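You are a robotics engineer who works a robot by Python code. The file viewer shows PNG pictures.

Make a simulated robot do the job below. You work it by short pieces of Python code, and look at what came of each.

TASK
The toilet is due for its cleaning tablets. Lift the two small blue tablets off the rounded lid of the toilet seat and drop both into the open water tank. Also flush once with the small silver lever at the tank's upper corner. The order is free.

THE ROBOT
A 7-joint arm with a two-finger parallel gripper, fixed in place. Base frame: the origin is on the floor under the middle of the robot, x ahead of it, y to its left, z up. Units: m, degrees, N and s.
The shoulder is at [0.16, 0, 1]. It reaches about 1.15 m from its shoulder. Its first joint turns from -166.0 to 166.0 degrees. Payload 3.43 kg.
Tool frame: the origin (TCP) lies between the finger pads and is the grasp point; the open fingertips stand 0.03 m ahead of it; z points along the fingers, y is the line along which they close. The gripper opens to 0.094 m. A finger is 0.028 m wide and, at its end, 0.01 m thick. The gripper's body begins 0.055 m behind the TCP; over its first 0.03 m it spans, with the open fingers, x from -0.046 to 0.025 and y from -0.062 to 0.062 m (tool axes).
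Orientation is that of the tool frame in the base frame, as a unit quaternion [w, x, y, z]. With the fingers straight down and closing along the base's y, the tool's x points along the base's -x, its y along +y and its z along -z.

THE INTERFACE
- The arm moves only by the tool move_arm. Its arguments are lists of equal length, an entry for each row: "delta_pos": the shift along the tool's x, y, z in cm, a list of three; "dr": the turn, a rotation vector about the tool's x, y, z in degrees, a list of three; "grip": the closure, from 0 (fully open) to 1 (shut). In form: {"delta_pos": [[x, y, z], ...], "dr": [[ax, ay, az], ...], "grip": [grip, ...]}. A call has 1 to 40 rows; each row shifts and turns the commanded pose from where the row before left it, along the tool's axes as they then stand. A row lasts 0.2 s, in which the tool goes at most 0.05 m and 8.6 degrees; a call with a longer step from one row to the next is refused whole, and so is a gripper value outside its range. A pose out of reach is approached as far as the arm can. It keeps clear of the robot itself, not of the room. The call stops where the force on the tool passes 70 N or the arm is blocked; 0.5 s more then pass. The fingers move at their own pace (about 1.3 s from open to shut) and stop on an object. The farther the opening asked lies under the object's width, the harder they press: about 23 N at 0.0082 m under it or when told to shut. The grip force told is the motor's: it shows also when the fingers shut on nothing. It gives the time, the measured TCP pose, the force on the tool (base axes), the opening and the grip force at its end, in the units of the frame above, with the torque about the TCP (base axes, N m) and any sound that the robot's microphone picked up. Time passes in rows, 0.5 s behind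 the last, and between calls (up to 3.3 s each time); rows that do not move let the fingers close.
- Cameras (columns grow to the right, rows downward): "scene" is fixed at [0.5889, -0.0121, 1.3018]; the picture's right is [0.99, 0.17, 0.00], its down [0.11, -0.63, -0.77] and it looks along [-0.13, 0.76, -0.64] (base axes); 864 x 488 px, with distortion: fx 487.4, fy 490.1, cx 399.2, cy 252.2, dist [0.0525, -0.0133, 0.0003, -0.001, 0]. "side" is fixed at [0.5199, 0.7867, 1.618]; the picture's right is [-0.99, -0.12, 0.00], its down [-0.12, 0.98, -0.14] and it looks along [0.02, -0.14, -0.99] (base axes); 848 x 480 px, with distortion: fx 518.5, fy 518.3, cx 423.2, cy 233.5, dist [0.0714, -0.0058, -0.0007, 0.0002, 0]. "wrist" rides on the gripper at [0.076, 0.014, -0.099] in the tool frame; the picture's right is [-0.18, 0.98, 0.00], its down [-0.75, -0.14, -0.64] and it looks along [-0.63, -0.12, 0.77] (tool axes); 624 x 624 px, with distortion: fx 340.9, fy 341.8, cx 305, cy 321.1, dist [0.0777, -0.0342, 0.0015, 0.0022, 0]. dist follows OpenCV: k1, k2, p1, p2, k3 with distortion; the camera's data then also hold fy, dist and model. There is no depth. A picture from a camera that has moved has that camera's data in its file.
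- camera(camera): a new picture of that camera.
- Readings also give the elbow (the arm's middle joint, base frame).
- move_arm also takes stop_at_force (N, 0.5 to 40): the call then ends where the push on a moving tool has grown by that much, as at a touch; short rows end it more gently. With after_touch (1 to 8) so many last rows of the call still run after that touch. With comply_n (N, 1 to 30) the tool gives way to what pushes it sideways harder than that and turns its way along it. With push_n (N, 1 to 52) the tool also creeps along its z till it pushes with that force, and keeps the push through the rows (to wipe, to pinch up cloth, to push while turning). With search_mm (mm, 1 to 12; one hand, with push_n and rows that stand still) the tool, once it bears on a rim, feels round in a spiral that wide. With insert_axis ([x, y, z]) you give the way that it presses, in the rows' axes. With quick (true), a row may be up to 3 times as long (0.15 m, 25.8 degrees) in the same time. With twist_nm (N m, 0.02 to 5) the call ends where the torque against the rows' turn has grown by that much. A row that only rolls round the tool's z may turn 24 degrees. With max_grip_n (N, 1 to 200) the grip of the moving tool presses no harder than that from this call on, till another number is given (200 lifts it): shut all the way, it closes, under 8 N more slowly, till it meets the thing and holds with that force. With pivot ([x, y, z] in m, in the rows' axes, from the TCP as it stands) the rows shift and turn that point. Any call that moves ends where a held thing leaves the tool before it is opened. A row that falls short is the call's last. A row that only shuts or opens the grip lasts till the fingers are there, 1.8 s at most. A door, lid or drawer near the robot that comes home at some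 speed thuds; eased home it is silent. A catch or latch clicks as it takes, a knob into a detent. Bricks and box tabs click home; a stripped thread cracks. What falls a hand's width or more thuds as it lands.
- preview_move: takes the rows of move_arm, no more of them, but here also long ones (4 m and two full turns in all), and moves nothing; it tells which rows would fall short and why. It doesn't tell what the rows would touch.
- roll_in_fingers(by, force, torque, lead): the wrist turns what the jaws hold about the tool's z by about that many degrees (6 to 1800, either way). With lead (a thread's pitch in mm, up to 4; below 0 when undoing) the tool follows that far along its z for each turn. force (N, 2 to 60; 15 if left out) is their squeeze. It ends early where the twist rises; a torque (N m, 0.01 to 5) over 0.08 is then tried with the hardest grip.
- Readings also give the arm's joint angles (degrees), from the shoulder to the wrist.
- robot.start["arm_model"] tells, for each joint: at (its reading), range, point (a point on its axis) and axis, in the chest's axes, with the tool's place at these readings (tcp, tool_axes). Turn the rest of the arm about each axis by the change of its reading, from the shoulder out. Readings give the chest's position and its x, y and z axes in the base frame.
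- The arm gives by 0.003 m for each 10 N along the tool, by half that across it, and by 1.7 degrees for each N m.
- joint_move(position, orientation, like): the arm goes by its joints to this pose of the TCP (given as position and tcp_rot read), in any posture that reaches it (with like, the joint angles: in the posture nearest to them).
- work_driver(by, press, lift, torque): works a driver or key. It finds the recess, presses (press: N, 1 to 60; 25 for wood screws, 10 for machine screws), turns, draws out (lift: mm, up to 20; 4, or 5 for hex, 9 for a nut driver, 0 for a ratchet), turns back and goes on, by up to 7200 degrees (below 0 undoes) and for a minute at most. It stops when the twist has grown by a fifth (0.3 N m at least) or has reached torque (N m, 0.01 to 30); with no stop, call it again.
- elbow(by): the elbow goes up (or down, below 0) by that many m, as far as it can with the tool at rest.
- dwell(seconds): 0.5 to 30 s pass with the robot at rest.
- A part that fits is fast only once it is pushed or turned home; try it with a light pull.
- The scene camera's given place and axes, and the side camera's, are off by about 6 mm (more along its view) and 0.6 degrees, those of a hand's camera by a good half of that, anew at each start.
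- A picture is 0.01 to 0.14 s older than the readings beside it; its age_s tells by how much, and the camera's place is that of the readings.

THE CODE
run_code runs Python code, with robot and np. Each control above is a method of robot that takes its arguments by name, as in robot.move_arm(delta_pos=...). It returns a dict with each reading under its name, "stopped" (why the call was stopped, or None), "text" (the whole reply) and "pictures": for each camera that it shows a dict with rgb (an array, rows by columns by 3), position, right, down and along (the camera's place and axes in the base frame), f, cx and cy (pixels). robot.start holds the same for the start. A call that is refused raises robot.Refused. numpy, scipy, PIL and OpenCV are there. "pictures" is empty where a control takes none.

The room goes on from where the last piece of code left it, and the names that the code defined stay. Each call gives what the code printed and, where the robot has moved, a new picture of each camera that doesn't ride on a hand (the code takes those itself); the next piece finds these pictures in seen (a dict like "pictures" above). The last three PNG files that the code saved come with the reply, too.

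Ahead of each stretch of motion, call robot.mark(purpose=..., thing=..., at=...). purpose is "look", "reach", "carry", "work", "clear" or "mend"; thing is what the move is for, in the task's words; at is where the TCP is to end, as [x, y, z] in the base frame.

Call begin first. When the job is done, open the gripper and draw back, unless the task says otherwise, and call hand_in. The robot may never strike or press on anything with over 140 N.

Request:
begin()

```text
The code runs in /workdir/runs/start0.
clock: 0.0
position: [0.2056, 0.5888, 0.9095]
tcp_rot: [0.0, -0.001, 1.0, 0.0]
contact_force: [0.6, -0.6, -0.9]
moment: [-0.01, -0.01, 0.01]
width: 0.0937
finger_force: 0.0
joint angles: [-80.7, 27.7, 6.2, 111.6, -4.4, 40.9, 89.5]
elbow: [0.1988, 0.2669, 1.42]
chest position: [0.1608, 0.0, 0.9982]
chest axes: [[1.0, 0.0, -0.0004], [0.0, 1.0, -0.0001], [0.0004, 0.0001, 1.0]]
at 0 s; pictures: scene, side
```

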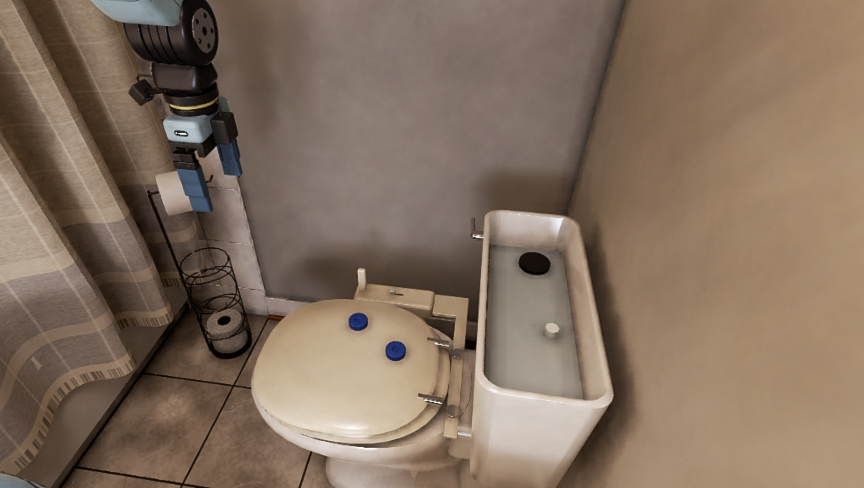

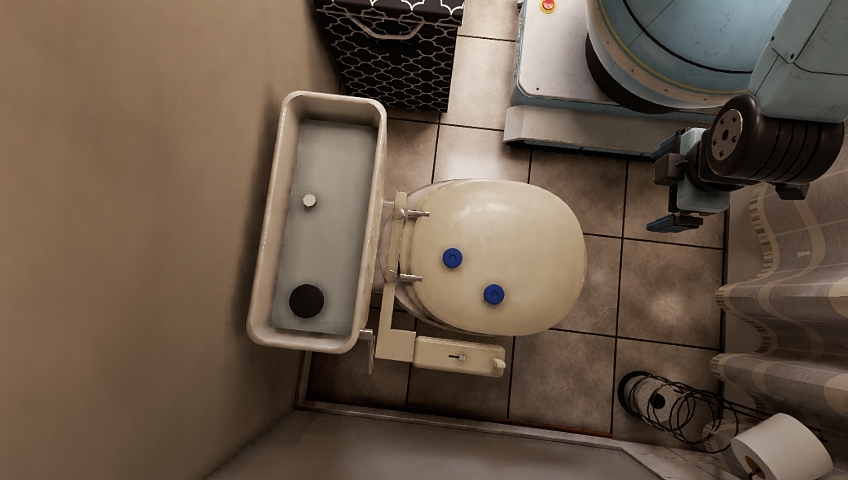

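```python
import cv2, json
from PIL import Image
S=robot.start
print({k:v for k,v in S.items() if k not in('pictures','text')})
P=S['pictures']
for k,p in P.items():
    print(k,{a:b for a,b in p.items() if a!='rgb'})
def crop(p,box,s,name):
    im=Image.fromarray(np.asarray(p['rgb']).astype(np.uint8)).crop(box)
    im=im.resize((im.width*s,im.height*s),Image.BICUBIC); im.save(name)
crop(P['scene'],(320,190,640,450),4,'a.png')
crop(P['side'],(230,180,550,400),4,'b.png')
w=robot.camera(camera='wrist')
print(w['text'])
Image.fromarray(w['pictures']['wrist']['rgb']).save('c.png')
```

```text
{'stopped': None, 'clock': 0.0, 'position': [0.2056, 0.5888, 0.9095], 'tcp_rot': [0.0, -0.001, 1.0, 0.0], 'contact_force': [0.6, -0.6, -0.9], 'moment': [-0.01, -0.01, 0.01], 'width': 0.0937, 'finger_force': 0.0, 'joint angles': [-80.7, 27.7, 6.2, 111.6, -4.4, 40.9, 89.5], 'elbow': [0.1988, 0.2669, 1.42], 'chest position': [0.1608, 0.0, 0.9982], 'chest axes': [[1.0, 0.0, -0.0004], [0.0, 1.0, -0.0001], [0.0004, 0.0001, 1.0]], 'arm_model': {'at': [-80.69, 27.66, 6.18, 111.59, -4.37, 40.95, 89.47], 'range': [[-164.0, 164.0], [-84.0, 118.0], [-147.0, 147.0], [2.0, 147.0], [-164.0, 164.0], [-115.0, 115.0], [-172.0, 172.0]], 'point': [[-0.0004, -0.0001, -0.1585], [-0.0004, -0.0001, 0.0015], [0.0107, 0.0684, 0.1339], [0.0384, 0.2661, 0.423], [0.0428, 0.391, 0.3443], [0.0448, 0.588, 0.1175], [0.0448, 0.588, 0.0475]], 'axis': [[0.0004, 0.0001, -1.0], [-0.9868, 0.1619, -0.0004], [0.0747, 0.458, 0.8858], [-0.9965, 0.0669, 0.0495], [0.0065, 0.6556, -0.755], [-1.0, 0.0093, -0.0005], [0.0005, 0.0004, -1.0]], 'slides': [False, False, False, False, False, False, False], 'tcp': [0.0449, 0.5881, -0.0875], 'tool_axes': [[-1.0, 0.0, -0.0005], [0.0, 1.0, 0.0004], [0.0005, 0.0004, -1.0]]}}
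scene {'position': array([ 0.5889, -0.0121,  1.3018]), 'right': array([0.9859, 0.1671, 0.    ]), 'down': array([ 0.1065, -0.6282, -0.7707]), 'along': array([-0.1288,  0.7599, -0.6372]), 'f': 487.4, 'cx': 399.2, 'cy': 252.2, 'fy': 490.1, 'dist': array([ 0.0525, -0.0133,  0.0003, -0.001 ,  0.    ]), 'model': 'radial', 'age_s': 0.053}
wrist {'position': array([0.1293, 0.6013, 1.0072]), 'right': array([1.841e-01, 9.829e-01, 2.000e-04]), 'down': array([ 0.7537, -0.1414,  0.6418]), 'along': array([ 0.6308, -0.118 , -0.7669]), 'f': 340.9, 'cx': 305.0, 'cy': 321.1, 'fy': 341.8, 'dist': array([ 0.0777, -0.0342,  0.0015,  0.0022,  0.    ]), 'model': 'radial', 'age_s': 0.039}
side {'position': array([0.5199, 0.7867, 1.618 ]), 'right': array([-0.9932, -0.1164,  0.    ]), 'down': array([-0.1153,  0.9839, -0.1369]), 'along': array([ 0.0159, -0.1359, -0.9906]), 'f': 518.5, 'cx': 423.2, 'cy': 233.5, 'fy': 518.3, 'dist': array([ 0.0714, -0.0058, -0.0007,  0.0002,  0.    ]), 'model': 'radial', 'age_s': 0.096}
taken
at 0 s; pictures: a.png, b.png, c.png
```

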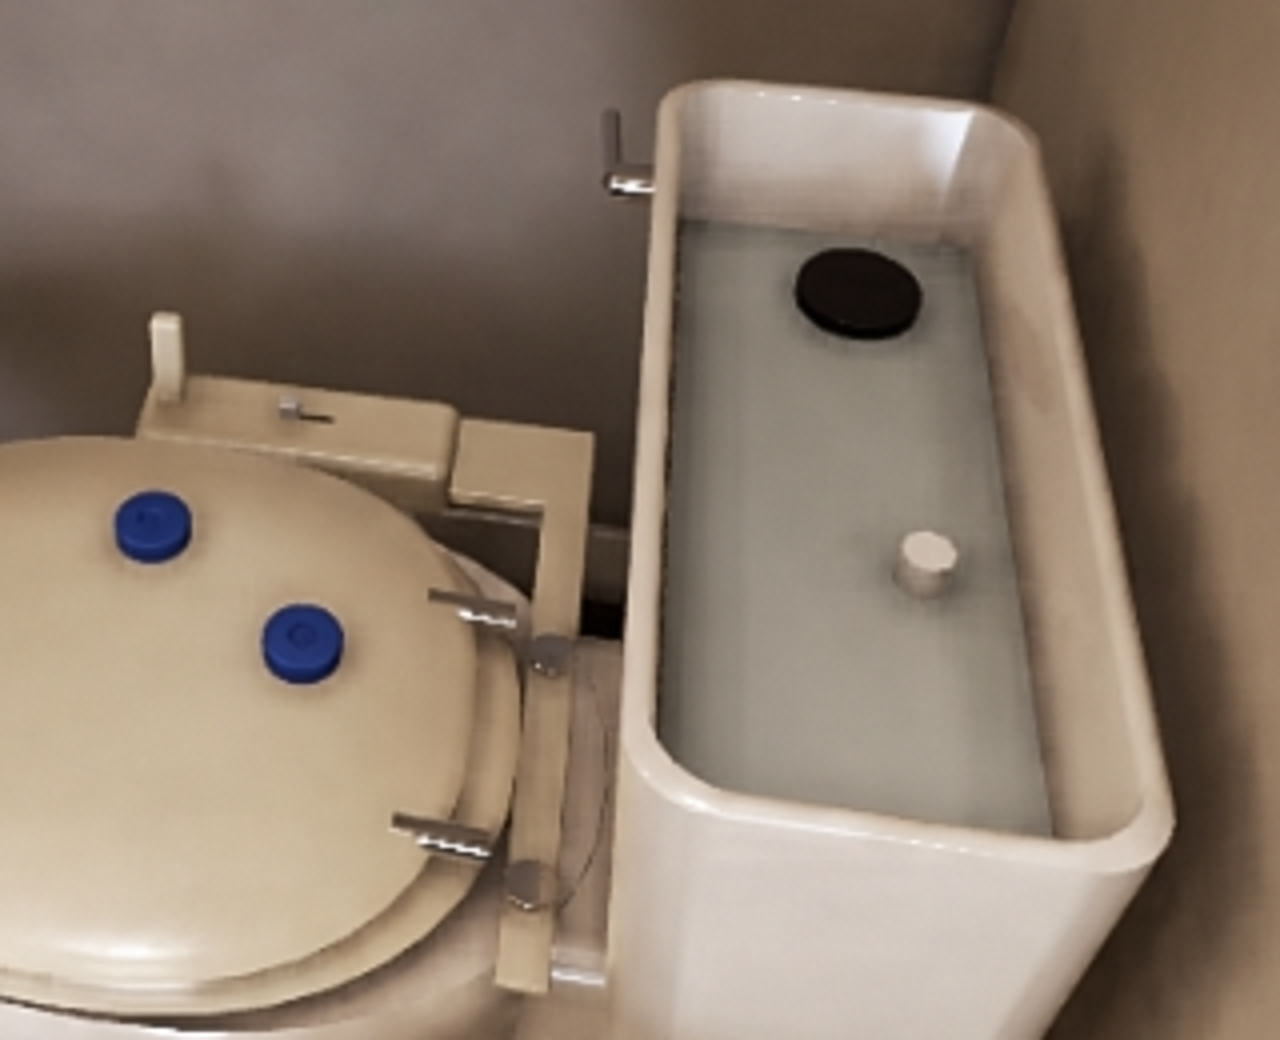

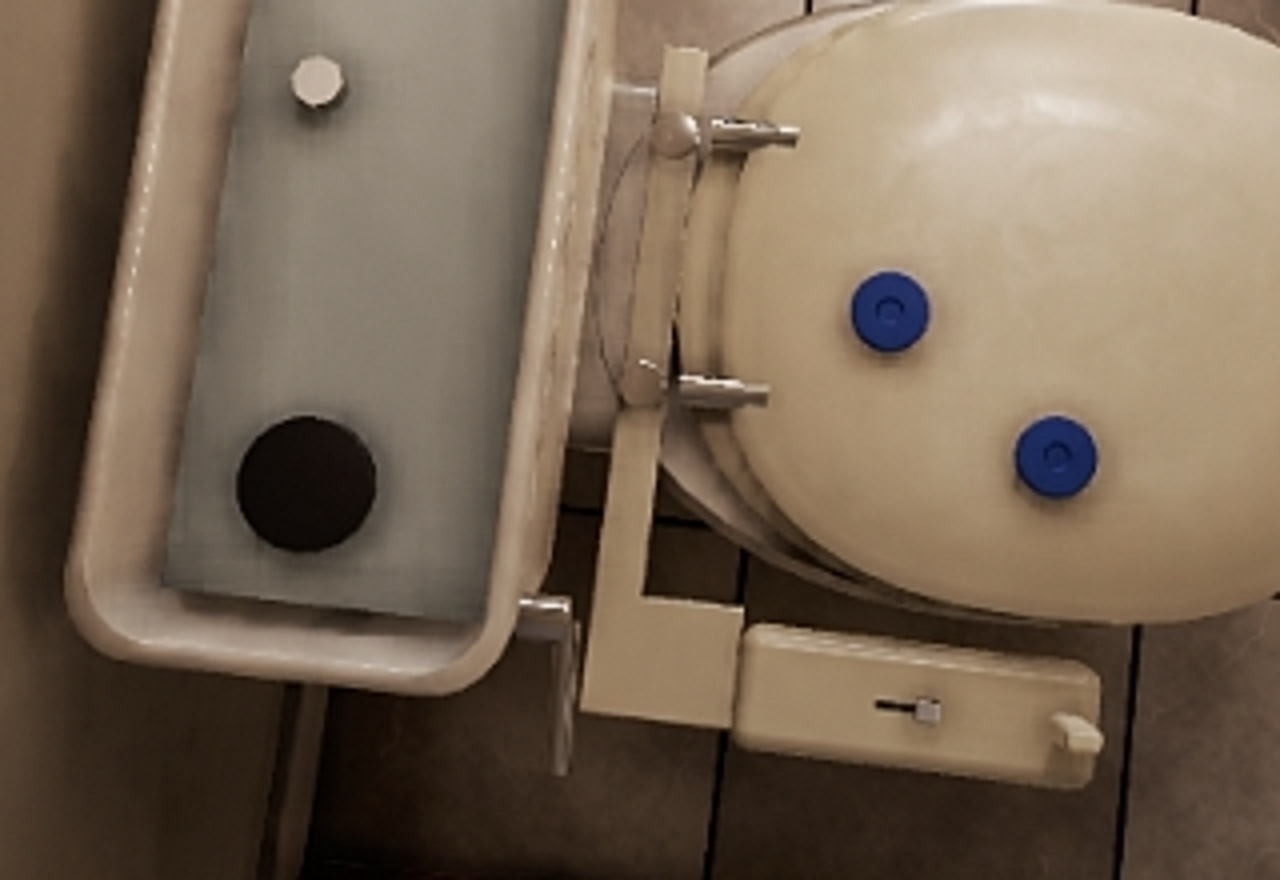

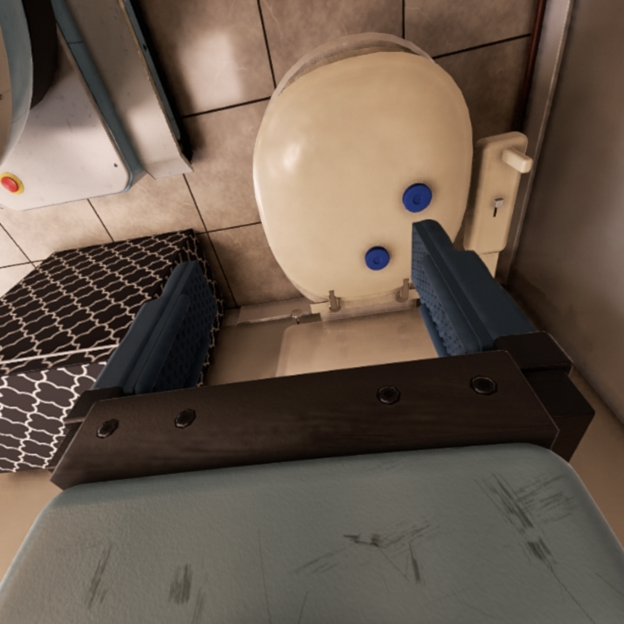

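```python
from scipy.spatial.transform import Rotation as Rot
def K(p): return np.array([[p['f'],0,p['cx']],[0,p['fy'],p['cy']],[0,0,1.]])
def Rm(p): return np.array([p['right'],p['down'],p['along']]).T
def ray(p,uv):
    n=cv2.undistortPoints(np.array([[uv]],float),K(p),np.array(p['dist'],float))[0,0]
    d=Rm(p)@np.array([n[0],n[1],1]); return np.array(p['position'],float),d/np.linalg.norm(d)
def proj(p,X):
    X=np.atleast_2d(X).astype(float)
    c=(X-p['position'])@Rm(p)
    return cv2.projectPoints(c,np.zeros(3),np.zeros(3),K(p),np.array(p['dist'],float))[0][:,0]
def tri(*obs):
    A=np.zeros((3,3));b=np.zeros(3)
    for p,uv in obs:
        o,d=ray(p,uv);M=np.eye(3)-np.outer(d,d);A+=M;b+=M@o
    X=np.linalg.solve(A,b)
    return X.round(4),[ (proj(p,X)[0]-uv).round(1) for p,uv in obs]
def onz(p,uv,z):
    o,d=ray(p,uv);return (o+d*(z-o[2])/d[2]).round(4)
def blue(p,mn=30):
    a=np.asarray(p['rgb']).astype(int)
    m=((a[...,2]-a[...,0]>35)&(a[...,2]>1.6*a[...,1])).astype(np.uint8)
    n,l,s,c=cv2.connectedComponentsWithStats(m)
    return [(c[i].round(1),s[i]) for i in range(1,n) if s[i,4]>mn]
W0=w['pictures']['wrist']
for p in (P['scene'],P['side'],W0): print(blue(p))
sc,sd=P['scene'],P['side']
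a=lambda x,y:(320+x/4-.375,190+y/4-.375)
b=lambda x,y:(230+x/4-.375,180+y/4-.375)
print('A top',tri((sc,a(153,519)),(sd,b(1057,456))), tri((sc,a(153,519)),(sd,b(1057,456)),(W0,(417.5,198.5))))
print('B top',tri((sc,a(303,636)),(sd,b(890,311))), tri((sc,a(303,636)),(sd,b(890,311)),(W0,(377.5,259.5))))
print('lever tip',tri((sc,a(610,113)),(sd,b(561,773))))
print('lever elbow',tri((sc,a(612,180)),(sd,b(565,617))))
print('lever root',tri((sc,a(655,181)),(sd,b(520,615))))
print('float',tri((sc,a(858,289)),(sd,b(306,484))))
print('pipe',tri((sc,a(929,551)),(sd,b(317,80))))
crop(sc,(455,200,515,260),14,'a.png')
crop(sd,(340,315,400,385),14,'b.png')
```

```text
[(array([357.6, 321.3]), array([349, 314,  18,  16, 224], dtype=int32)), (array([395. , 350.4]), array([386, 342,  19,  18, 270], dtype=int32))]
[(array([452.2, 257.3]), array([444, 249,  18,  18, 258], dtype=int32)), (array([493.6, 293.7]), array([485, 285,  18,  18, 265], dtype=int32))]
[(array([416.5, 197.7]), array([403, 185,  28,  27, 560], dtype=int32)), (array([376.4, 258.4]), array([366, 249,  22,  20, 361], dtype=int32))]
A top (array([0.3646, 0.7426, 0.4523]), [array([0.8, 0.1]), array([0.8, 0. ])]) (array([0.3651, 0.7417, 0.4535]), [array([0.9, 0. ]), array([ 0.7, -0.4]), array([ 0.5, -0.5])])
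B top (array([0.4659, 0.6729, 0.4517]), [array([0.7, 0. ]), array([0.7, 0. ])]) (array([0.4659, 0.6732, 0.4517]), [array([ 0.8, -0. ]), array([0.7, 0.2]), array([-0.3, -0.1])])
lever tip (array([0.6016, 0.9183, 0.6471]), [array([0.1, 0. ]), array([0.1, 0.1])])
lever elbow (array([0.6073, 0.8491, 0.6519]), [array([0.7, 0. ]), array([0.9, 0.1])])
lever root (array([0.629 , 0.8506, 0.6529]), [array([0.1, 0. ]), array([0.1, 0.1])])
float (array([0.7388, 0.8035, 0.6315]), [array([ 0.2, -0. ]), array([0.3, 0.1])])
pipe (array([0.7594, 0.6135, 0.6426]), [array([ 0.3, -0. ]), array([0.3, 0.1])])
at 0 s; pictures: a.png, b.png
```

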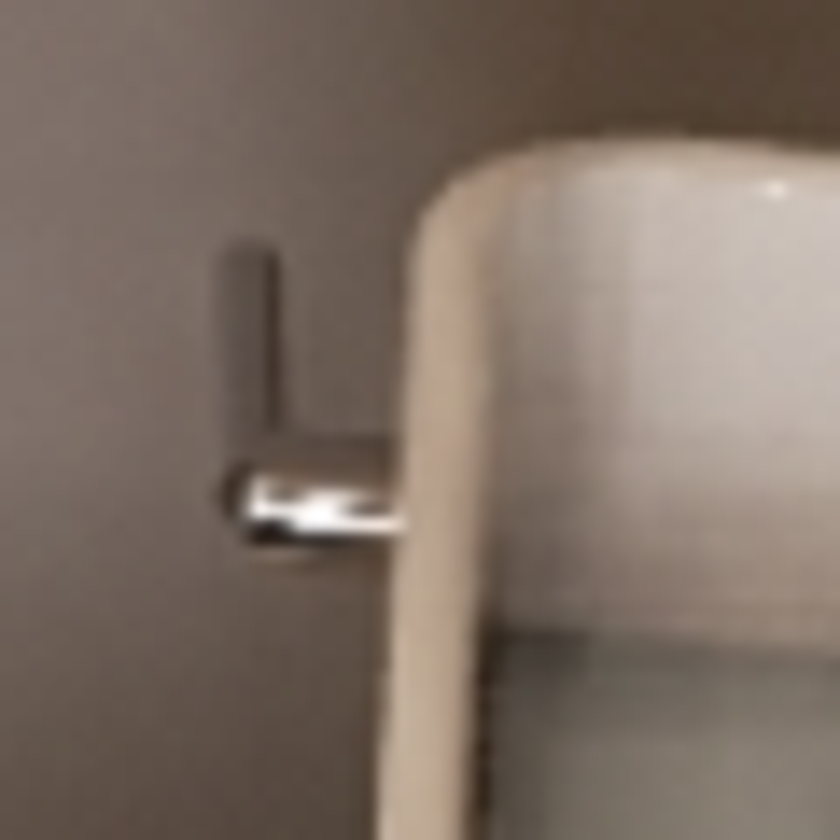

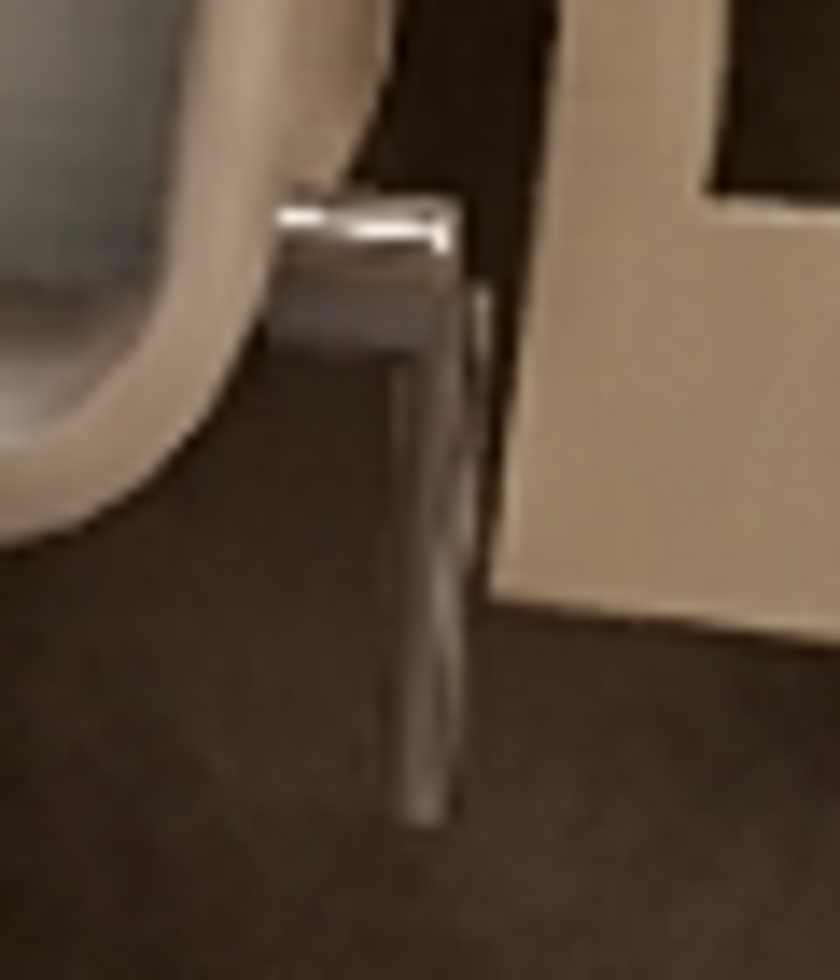

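```python
# rim height: compare outlines from two cameras at trial heights
import matplotlib; matplotlib.use('Agg')
```

```text
Traceback (most recent call last):
  File "code3", line 3, in <module>
    import matplotlib; matplotlib.use('Agg')
    ^^^^^^^^^^^^^^^^^
ModuleNotFoundError: No module named 'matplotlib'
at 0 s; pictures: none, as the robot has not moved
```

```python
def rect(p,z,x0,x1,y0,y1,res=0.001):
    xs=np.arange(x0,x1,res);ys=np.arange(y1,y0,-res)
    X,Y=np.meshgrid(xs,ys);pts=np.stack([X.ravel(),Y.ravel(),np.full(X.size,z)],1)
    uv=proj(p,pts).astype(np.float32)
    return cv2.remap(np.asarray(p['rgb']).astype(np.uint8),uv[:,0].reshape(X.shape),uv[:,1].reshape(X.shape),cv2.INTER_CUBIC)
for z in (0.68,0.70,0.72,0.74,0.76):
    print(z,'near rim outer',onz(sc,a(900,848),z),onz(sd,(335,93.5),z),' far rim outer',onz(sc,a(840,88),z),onz(sd,b(280,681),z))
print('wall floor',onz(sd,(450,416),0),onz(sd,(560,428),0),onz(sc,(280,320),0),onz(sd,(310,380),0))
for uv in [(288,95),(386,105),(247,330),(358,335),(268,210),(374,220),(277,210),(365,220)]: print(uv,onz(sd,uv,0.72))
crop(sc,(340,305,415,370),14,'a.png')
crop(W0,(355,175,440,280),10,'b.png')
crop(sd,(435,240,510,310),14,'c.png')
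```

```text
0.68 near rim outer [0.7284 0.4306 0.68  ] [0.7309 0.4131 0.68  ]  far rim outer [0.7248 0.9162 0.68  ] [0.7268 0.8887 0.68  ]
0.7 near rim outer [0.7239 0.4163 0.7   ] [0.7264 0.421  0.7   ]  far rim outer [0.7205 0.8863 0.7   ] [0.7224 0.8866 0.7   ]
0.72 near rim outer [0.7194 0.4021 0.72  ] [0.7219 0.429  0.72  ]  far rim outer [0.7161 0.8565 0.72  ] [0.718  0.8844 0.72  ]
0.74 near rim outer [0.7149 0.3879 0.74  ] [0.7174 0.437  0.74  ]  far rim outer [0.7117 0.8266 0.74  ] [0.7136 0.8822 0.74  ]
0.76 near rim outer [0.7105 0.3736 0.76  ] [0.7129 0.4449 0.76  ]  far rim outer [0.7074 0.7968 0.76  ] [0.7092 0.88   0.76  ]
wall floor [0.4026 1.1011 0.    ] [0.0768 1.0945 0.    ] [-0.0312  1.0961  0.    ] [0.8322 1.0464 0.    ]
(288, 95) [0.8049 0.4422 0.72  ]
(386, 105) [0.6281 0.4392 0.72  ]
(247, 330) [0.8106 0.8616 0.72  ]
(358, 335) [0.6239 0.8491 0.72  ]
(268, 210) [0.8086 0.6539 0.72  ]
(374, 220) [0.6228 0.6498 0.72  ]
(277, 210) [0.7932 0.6521 0.72  ]
(365, 220) [0.6384 0.6516 0.72  ]
at 0 s; pictures: a.png, b.png, c.png
```

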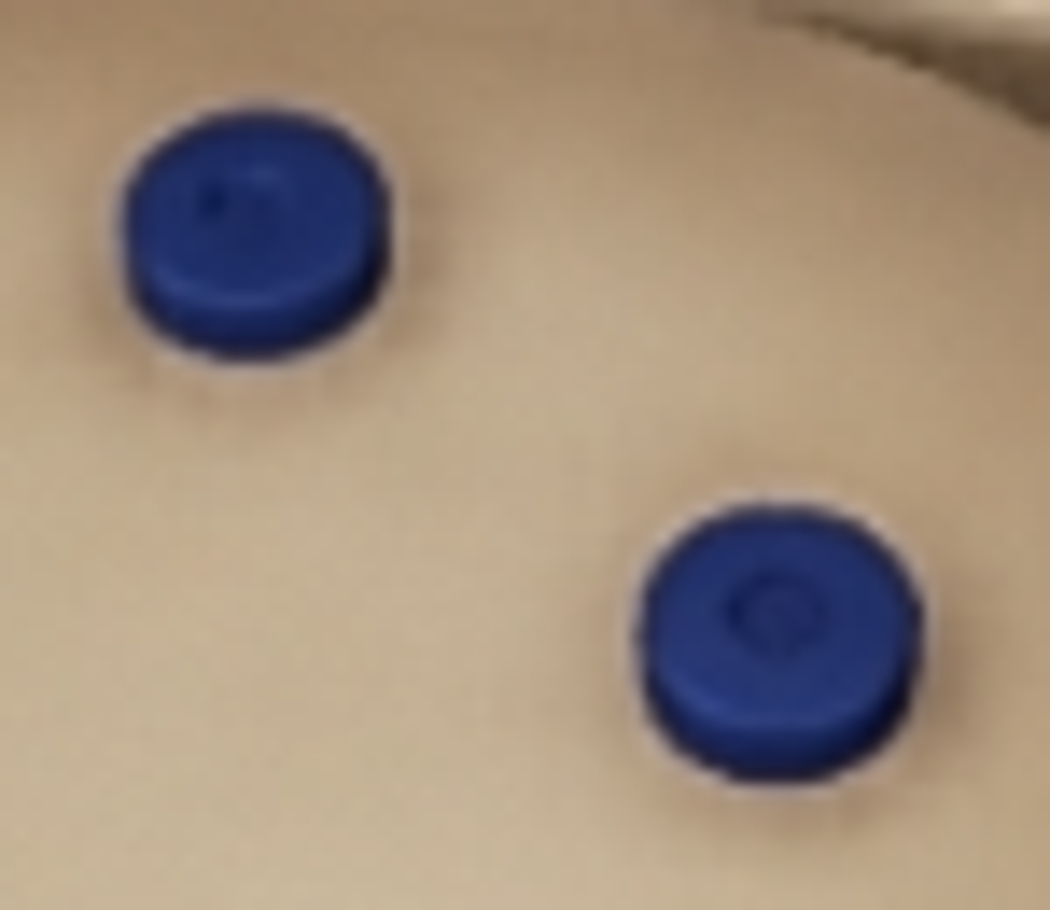

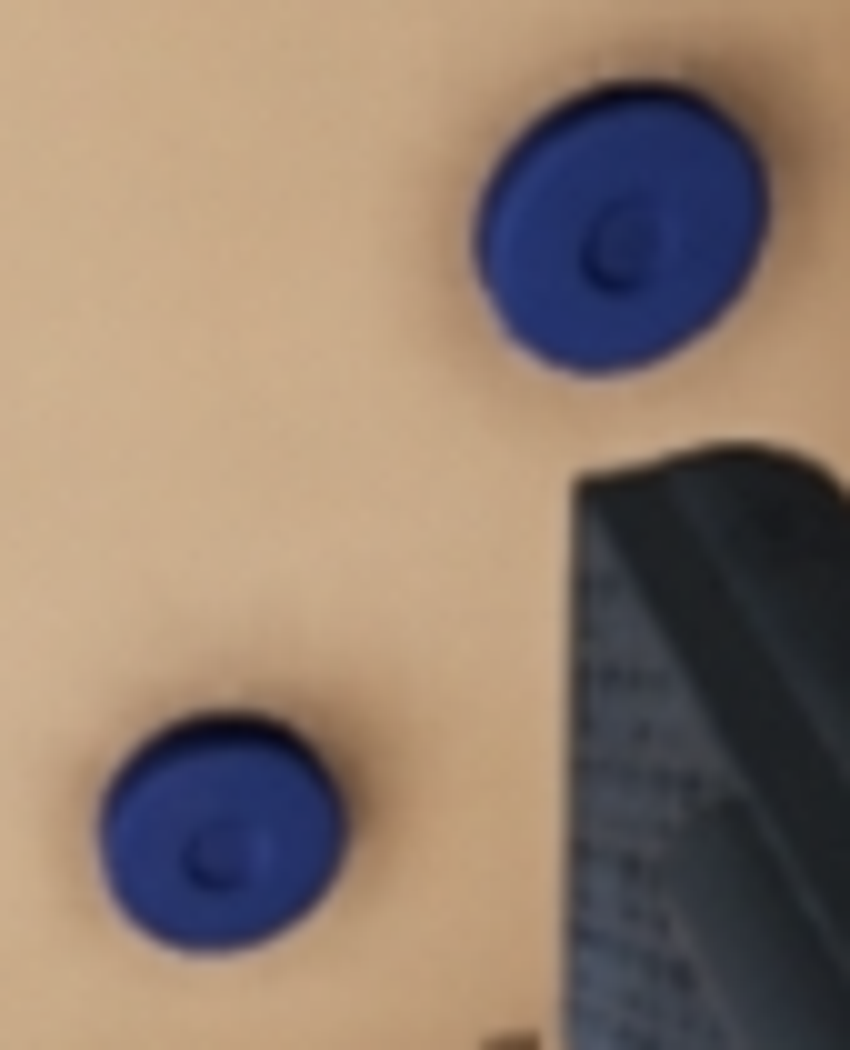

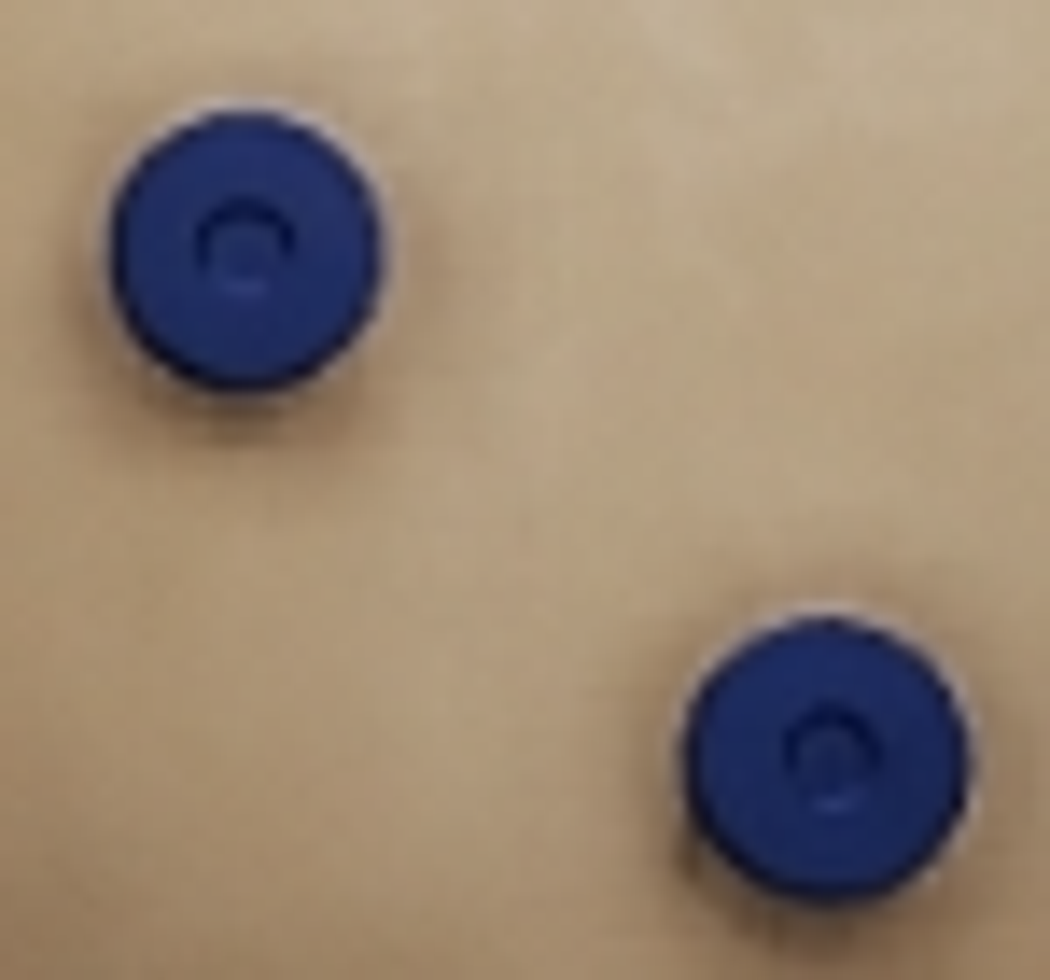

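```python
from scipy.spatial.transform import Slerp
from scipy.interpolate import CubicSpline
cur=dict(S); gcur=0.0
def q2R(q): return Rot.from_quat([q[1],q[2],q[3],q[0]])
RD=Rot.from_matrix(np.array([[-1,0,0],[0,1,0],[0,0,-1.]]).T)
def pose(): return np.array(cur['position'],float),q2R(cur['tcp_rot'])
def bez(C,n=400):
    from math import comb
    C=np.array(C,float);t=np.linspace(0,1,n)[:,None];m=len(C)-1
    return sum(comb(m,i)*t**i*(1-t)**(m-i)*C[i] for i in range(m+1))
def ease(n,r=0.3):
    t=(np.arange(n)+.5)/n
    v=np.minimum(1,np.minimum(t/r,(1-t)/r)); v=np.sin(v*np.pi/2)
    return np.cumsum(v)/v.sum()
def seg(C,R0,R1,g0,g1,step=0.04,astep=7.,nmin=3,rs=(0,1)):
    pts=bez(C);L=np.r_[0,np.cumsum(np.linalg.norm(np.diff(pts,axis=0),axis=1))]
    ang=np.degrees((R0.inv()*R1).magnitude())/(rs[1]-rs[0])
    n=nmin
    while True:
        s=ease(n);d=np.diff(np.r_[0,s]).max()
        if d*L[-1]<=step and d*ang<=astep: break
        n+=1
    sl=Slerp([0,1],Rot.concatenate([R0,R1]))
    return [(np.array([np.interp(u*L[-1],L,pts[:,k]) for k in range(3)]),sl(float(np.clip((u-rs[0])/(rs[1]-rs[0]),0,1))),g1) for u in s]
def rows(path,start=None):
    p,R=start or pose();D=[];A=[];G=[]
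    for q,Q,g in path:
        D.append((R.inv().apply(q-p)*100).round(4).tolist());A.append(np.degrees((R.inv()*Q).as_rotvec()).round(4).tolist());G.append(float(g));p,R=q,Q
    return dict(delta_pos=D,dr=A,grip=G)
def go(path,**k):
    global cur,gcur
    r=robot.move_arm(**rows(path),**k);cur=r;gcur=path[-1][2];print(r['text']);return r
def tilt(t,az):
    u=np.array([np.cos(np.radians(az)),np.sin(np.radians(az)),0])
    return Rot.from_euler('z',az,degrees=True)*Rot.from_euler('y',-t,degrees=True)*RD
TA=np.array([0.365,0.742,0.453]);TB=np.array([0.466,0.673,0.452])
pl=[(TB+[0,0,.017],RD,0),(np.array([.55,.6,.79]),RD,0),(np.array([.71,.54,.69]),RD,0),(TA+[0,0,.017],RD,0),(np.array([.71,.70,.79]),RD,0),(np.array([.71,.70,.69]),RD,0)]
print(robot.preview_move(**rows(pl))['text'])
for t,az in [(0,0),(35,45),(45,20),(45,30),(50,30),(55,25)]:
    R=tilt(t,az);z=R.apply([0,0,1])
    print(t,az,z.round(2),robot.preview_move(**rows([(np.array([.61,.905,.70])-.03*z,R,1),(np.array([.61,.90,.61])-.03*z,R,1)]))['text'])
```

```text
every row is in reach
0 0 [ 0.  0. -1.] would fall short: row 1, 2 (row 1: the arm is stretched; short by 0.077 m and 0.0 degrees; no clear posture reaches the last pose from here)
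35 45 [ 0.41  0.41 -0.82] every row is in reach
45 20 [ 0.66  0.24 -0.71] every row is in reach
45 30 [ 0.61  0.35 -0.71] every row is in reach
50 30 [ 0.66  0.38 -0.64] every row is in reach
55 25 [ 0.74  0.35 -0.57] every row is in reach
at 0 s; pictures: scene, side
```

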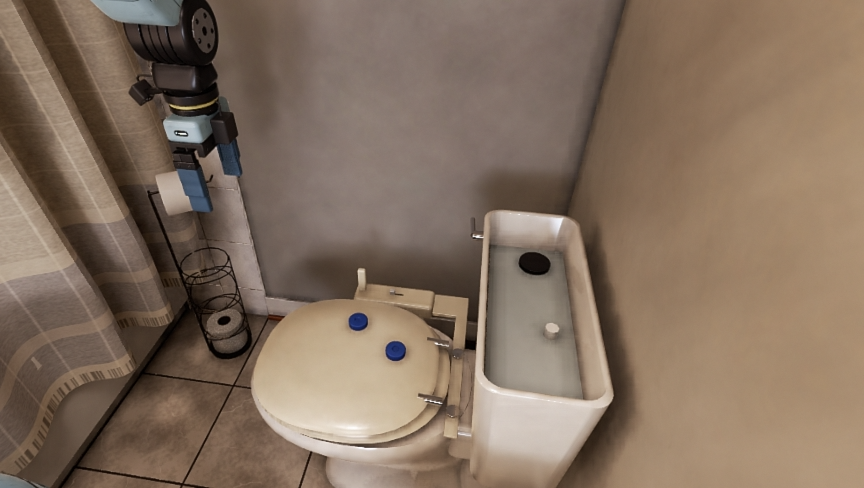

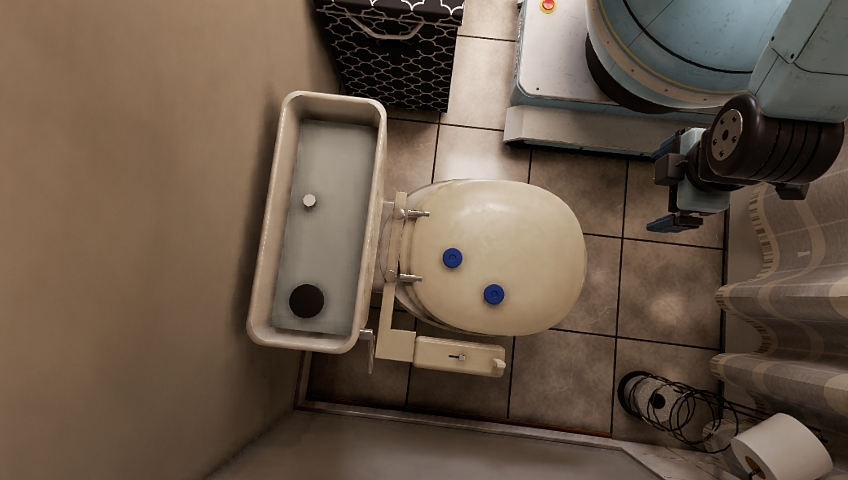

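```python
p,R=pose()
H=np.array([TB[0],TB[1],0.525])
robot.mark(purpose='reach',thing='first blue tablet',at=[0.466,0.673,0.469])
GO=0.25
go(seg([p,p+[0.13,0.04,-0.08],H+[0,0,0.16],H],R,RD,0,GO,step=0.045))
W1=robot.camera(camera='wrist')['pictures']['wrist'];Image.fromarray(W1['rgb']).save('c.png')
print(blue(W1),proj(W1,TB))
```

```text
clock: 3.9
position: [0.4654, 0.6704, 0.5252]
tcp_rot: [0.0, -0.001, 1.0, 0.0]
contact_force: [0.2, -0.3, -0.4]
moment: [0.0, -0.02, 0.01]
width: 0.0708
finger_force: 0.1
joint angles: [-63.1, 73.5, 3.9, 78.2, -7.8, 28.6, 71.0]
elbow: [0.3821, 0.4357, 1.099]
joints allow a turn about the tool's z of: [140.0, -280.0]
chest position: [0.1611, 0.0, 0.9981]
chest axes: [[1.0, 0.0, -0.0006], [0.0, 1.0, -0.0001], [0.0006, 0.0001, 1.0]]
[(array([439.8,   1.5]), array([420,   0,  41,   5, 151], dtype=int32)), (array([311.2, 221.5]), array([ 274,  186,   76,   73, 4350], dtype=int32))] [[310.0459112  224.49105877]]
at 4 s; pictures: scene, side, c.png
```

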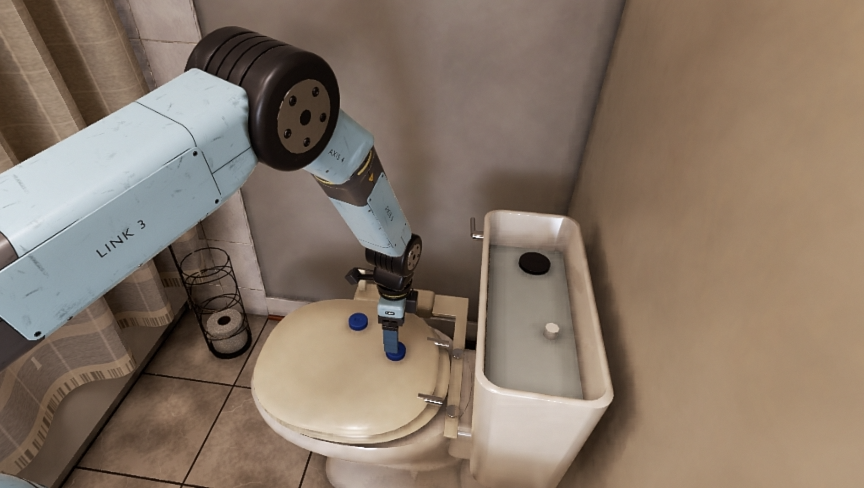

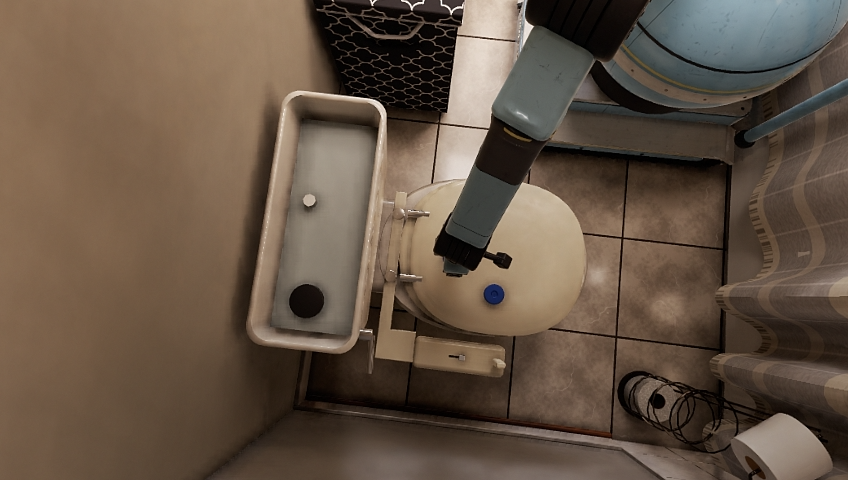

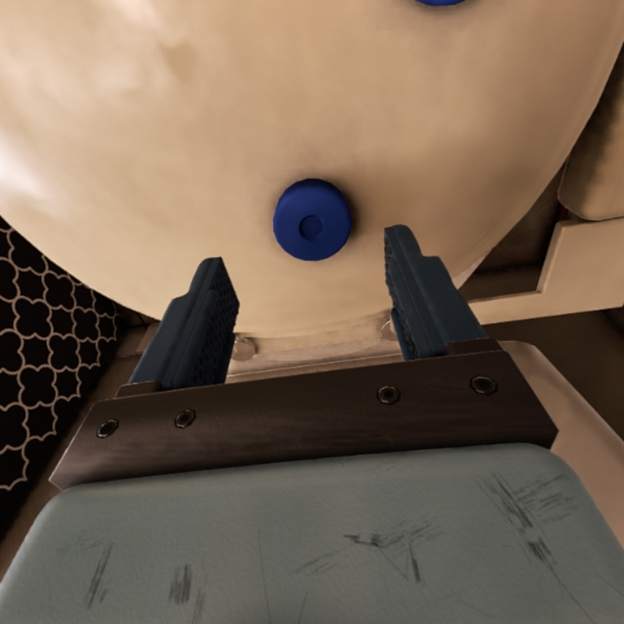

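```python
from scipy.optimize import least_squares
def outline(p,uv,rad,up=6):
    x0=int(max(0,uv[0]-rad));y0=int(max(0,uv[1]-rad))
    a=np.asarray(p['rgb']).astype(np.float32)[y0:int(uv[1]+rad),x0:int(uv[0]+rad)]
    r=cv2.resize(a[...,0],None,fx=up,fy=up,interpolation=cv2.INTER_CUBIC)
    lo=np.percentile(r,10)
    m=(r<lo+30).astype(np.uint8)
    ring=cv2.dilate(m,np.ones((6*up+1,)*2,np.uint8))-cv2.dilate(m,np.ones((4*up+1,)*2,np.uint8))
    hi=np.median(r[ring>0]);m=(r<(lo+hi)/2-5).astype(np.uint8)
    bl=cv2.resize(a[...,2]-a[...,0],None,fx=up,fy=up,interpolation=cv2.INTER_CUBIC);m&=(bl>-12).astype(np.uint8)
    cs,_=cv2.findContours(m,cv2.RETR_EXTERNAL,cv2.CHAIN_APPROX_NONE)
    c=[c for c in cs if cv2.pointPolygonTest(c,((uv[0]-x0)*up,(uv[1]-y0)*up),False)>0][0][:,0]
    return (c+.5)/up-.5+[x0,y0]
th=np.linspace(0,2*np.pi,90,endpoint=False);DIR=np.stack([np.cos(th[::3]),np.sin(th[::3])])
def cyl(v):
    R=Rot.from_rotvec([v[5],v[6],0]) if len(v)>5 else Rot.identity()
    c=np.stack([np.cos(th)*v[3],np.sin(th)*v[3],0*th],1)
    return R.apply(np.r_[c,c-[0,0,v[4]]])+v[:3]
def fit(obs,v0):
    def f(v): return np.concatenate([wt*((proj(p,cyl(v))@DIR).max(0)-(o@DIR).max(0)) for p,o,wt in obs])
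    r=least_squares(f,v0,x_scale=0.001,diff_step=None);return r.x.round(4),np.sqrt(np.mean(r.fun**2))
oB=[(sc,outline(sc,proj(sc,TB)[0],18),1),(sd,outline(sd,proj(sd,TB)[0],18),1),(W0,outline(W0,proj(W0,TB)[0],20),1),(W1,outline(W1,proj(W1,TB)[0],58),.5)]
print(fit(oB,[*TB,.0225,.016]));print(fit(oB[2:],[*TB,.0225,.016]))
print(tri((W0,(377.1,260.0)),(W1,(310.5,227.5))), tri((sc,(395,348.3)),(sd,(452.1,257.2)),(W1,(310.5,227.5))))
crop(W1,(190,165,430,325),5,'a.png')
p,R=pose()
for s in(-1,1):
  for x in (-.014,.014): print(s,x,proj(W1,p+R.apply([x,s*.0354,.03])))
```

```text
(array([0.4669, 0.6736, 0.4513, 0.0212, 0.0117]), np.float64(0.7563020884337982))
(array([0.4703, 0.6737, 0.4442, 0.0218, 0.0097]), np.float64(0.20291630773280617))
(array([0.4684, 0.673 , 0.4499]), [array([-0.1,  0.1]), array([ 0.3, -0.6])]) (array([0.466 , 0.6727, 0.4538]), [array([ 1.1, -0.2]), array([0.8, 0. ]), array([-1. , -1.4])])
-1 -0.014 [[236.72764559 304.77980135]]
-1 0.014 [[215.53361977 252.04019306]]
1 -0.014 [[389.20597524 280.86539703]]
1 0.014 [[387.30494658 221.36402538]]
at 4 s; pictures: a.png
```

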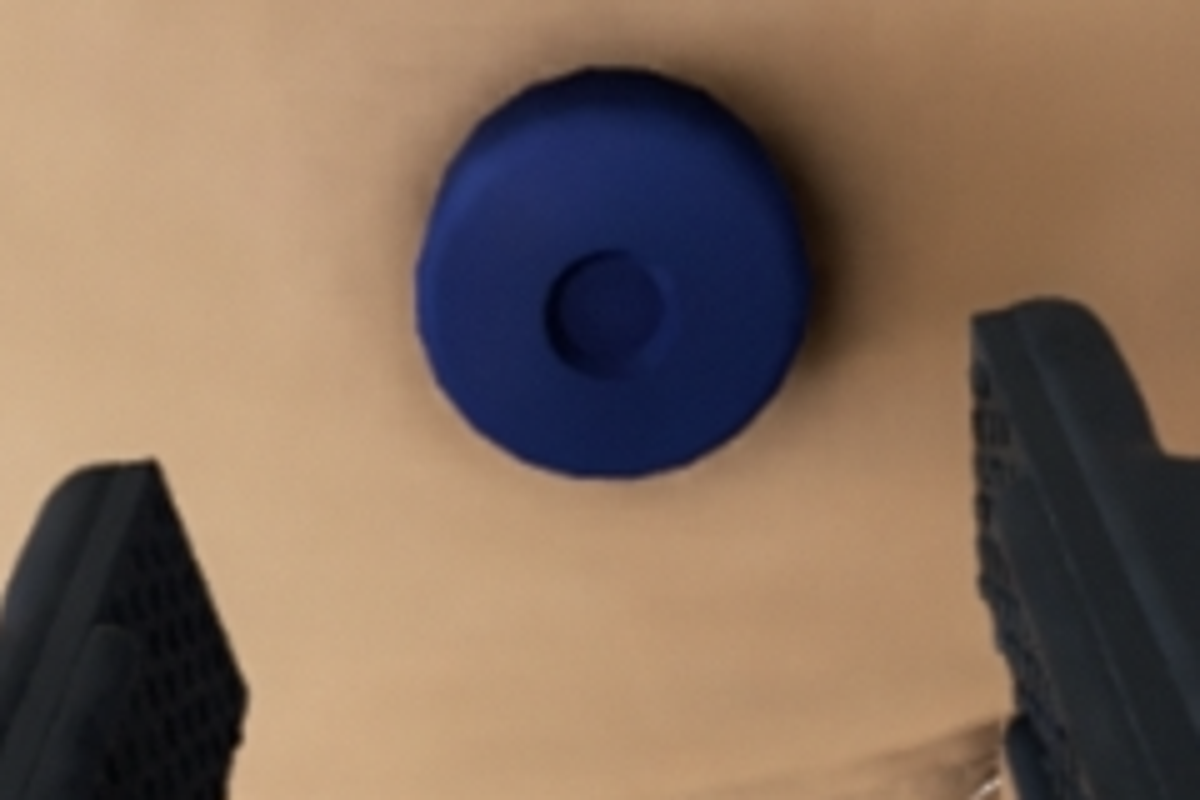

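```python
p,R=pose()
G=np.array([0.467,0.673,0.468])
robot.mark(purpose='reach',thing='first blue tablet',at=G.tolist())
r=go(seg([p,[G[0],G[1],0.50],G],R,RD,GO,GO,step=0.006),stop_at_force=4)
print(r['stopped'])
if r['stopped'] is None and r['contact_force'][2]<2:
    cur=robot.move_arm(delta_pos=[[0,0,0]],dr=[[0,0,0]],grip=[1],max_grip_n=15);print(cur['text'])
W2=robot.camera(camera='wrist')['pictures']['wrist'];Image.fromarray(W2['rgb']).save('c.png')
```

```text
clock: 6.8
position: [0.4671, 0.6735, 0.4702]
tcp_rot: [-0.001, -0.001, 1.0, 0.0]
contact_force: [0.7, -0.6, -0.7]
moment: [-0.02, -0.03, 0.0]
width: 0.0708
finger_force: 0.1
joint angles: [-63.3, 79.6, 3.6, 72.8, -7.5, 27.8, 70.6]
elbow: [0.3772, 0.4461, 1.0496]
joints allow a turn about the tool's z of: [140.0, -280.0]
chest position: [0.1611, 0.0, 0.9981]
chest axes: [[1.0, 0.0, -0.0007], [0.0, 1.0, -0.0001], [0.0007, 0.0001, 1.0]]
None
clock: 8.3
position: [0.4671, 0.6737, 0.4701]
tcp_rot: [-0.001, 0.0, 1.0, 0.0]
contact_force: [-0.4, 0.7, 1.7]
mean force: [0.08, -0.24, 0.13]
moment: [0.01, -0.01, 0.01]
width: 0.0443
finger_force: 13.7
joint angles: [-63.2, 79.7, 3.7, 72.7, -7.5, 27.9, 70.5]
elbow: [0.3827, 0.4439, 1.0475]
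joints allow a turn about the tool's z of: [140.0, -280.0]
chest position: [0.161, 0.0, 0.9982]
chest axes: [[1.0, 0.0, -0.0006], [0.0, 1.0, -0.0001], [0.0006, 0.0001, 1.0]]
at 8 s; pictures: scene, side, c.png
```

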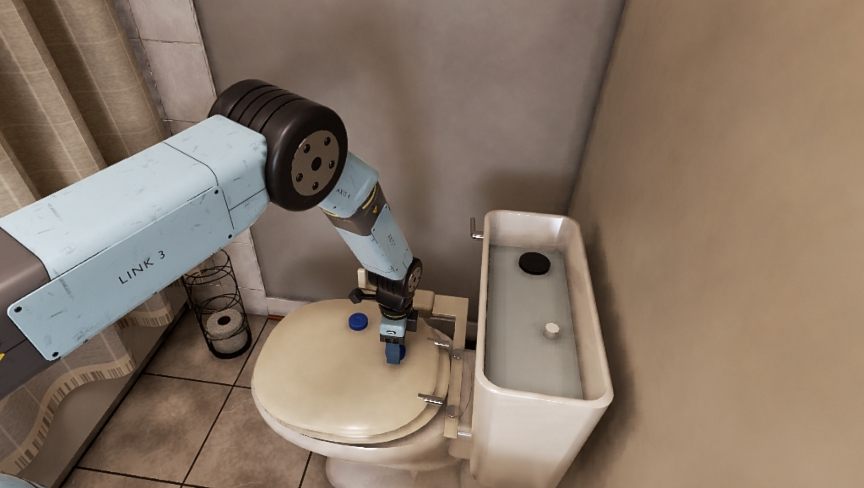

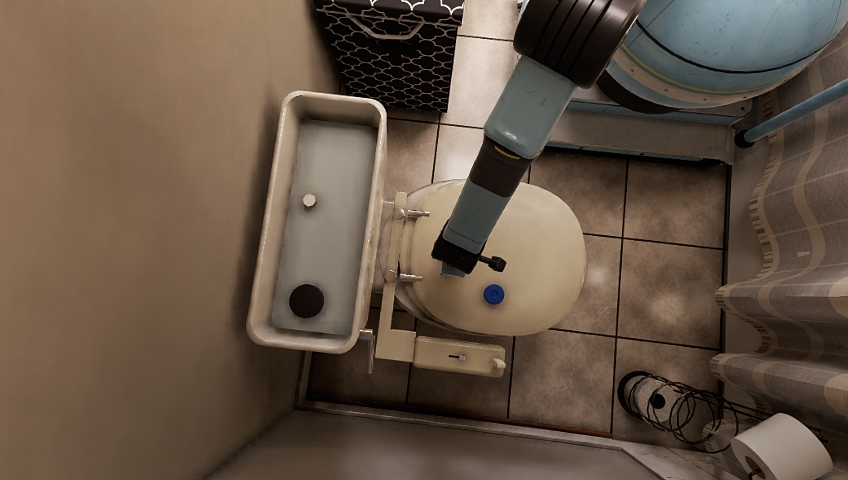

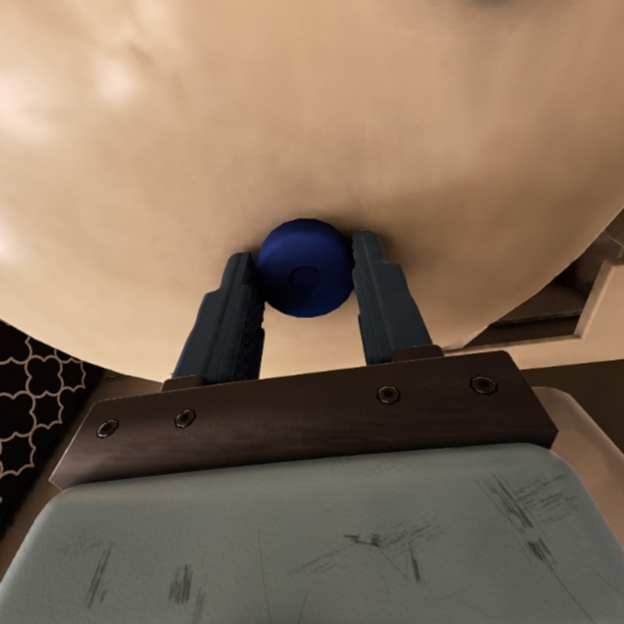

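```python
im=np.asarray(W2['rgb'])[200:340,215:400].astype(float)
im=(255*(im/255)**0.55).astype(np.uint8);Image.fromarray(im).resize((185*6,140*6),Image.BICUBIC).save('a.png')
def outl2(p,uv):
    a=np.asarray(p['rgb']).astype(float);a=cv2.GaussianBlur(a,(0,0),.7)
    m=((a[...,2]-a[...,1]>8)&(a[...,2]>1.45*a[...,1])).astype(np.uint8)
    cs,_=cv2.findContours(m,cv2.RETR_EXTERNAL,cv2.CHAIN_APPROX_NONE)
    return [c for c in cs if cv2.pointPolygonTest(c,tuple(map(float,uv)),False)>0][0][:,0].astype(float)
o1=outl2(W1,(310,225));o2=outl2(W2,(305,270))
print(o1.min(0),o1.max(0),o2.min(0),o2.max(0))
print(fit([(W1,o1,1),(W2,o2,1)],[*TB,.0225,.016]))
print(tri((W1,(311.5,227.5)),(W2,(305.5,281))))
crop(seen['scene'],(370,325,420,375),16,'b.png')
```

```text
[274. 180.] [352. 259.] [255. 220.] [351. 316.]
(array([0.474 , 0.6722, 0.4365, 0.0218, 0.0127]), np.float64(1.6606343075871386))
(array([0.4722, 0.6726, 0.4421]), [array([-0.5, -0.1]), array([0.6, 0.1])])
at 8 s; pictures: a.png, b.png
```

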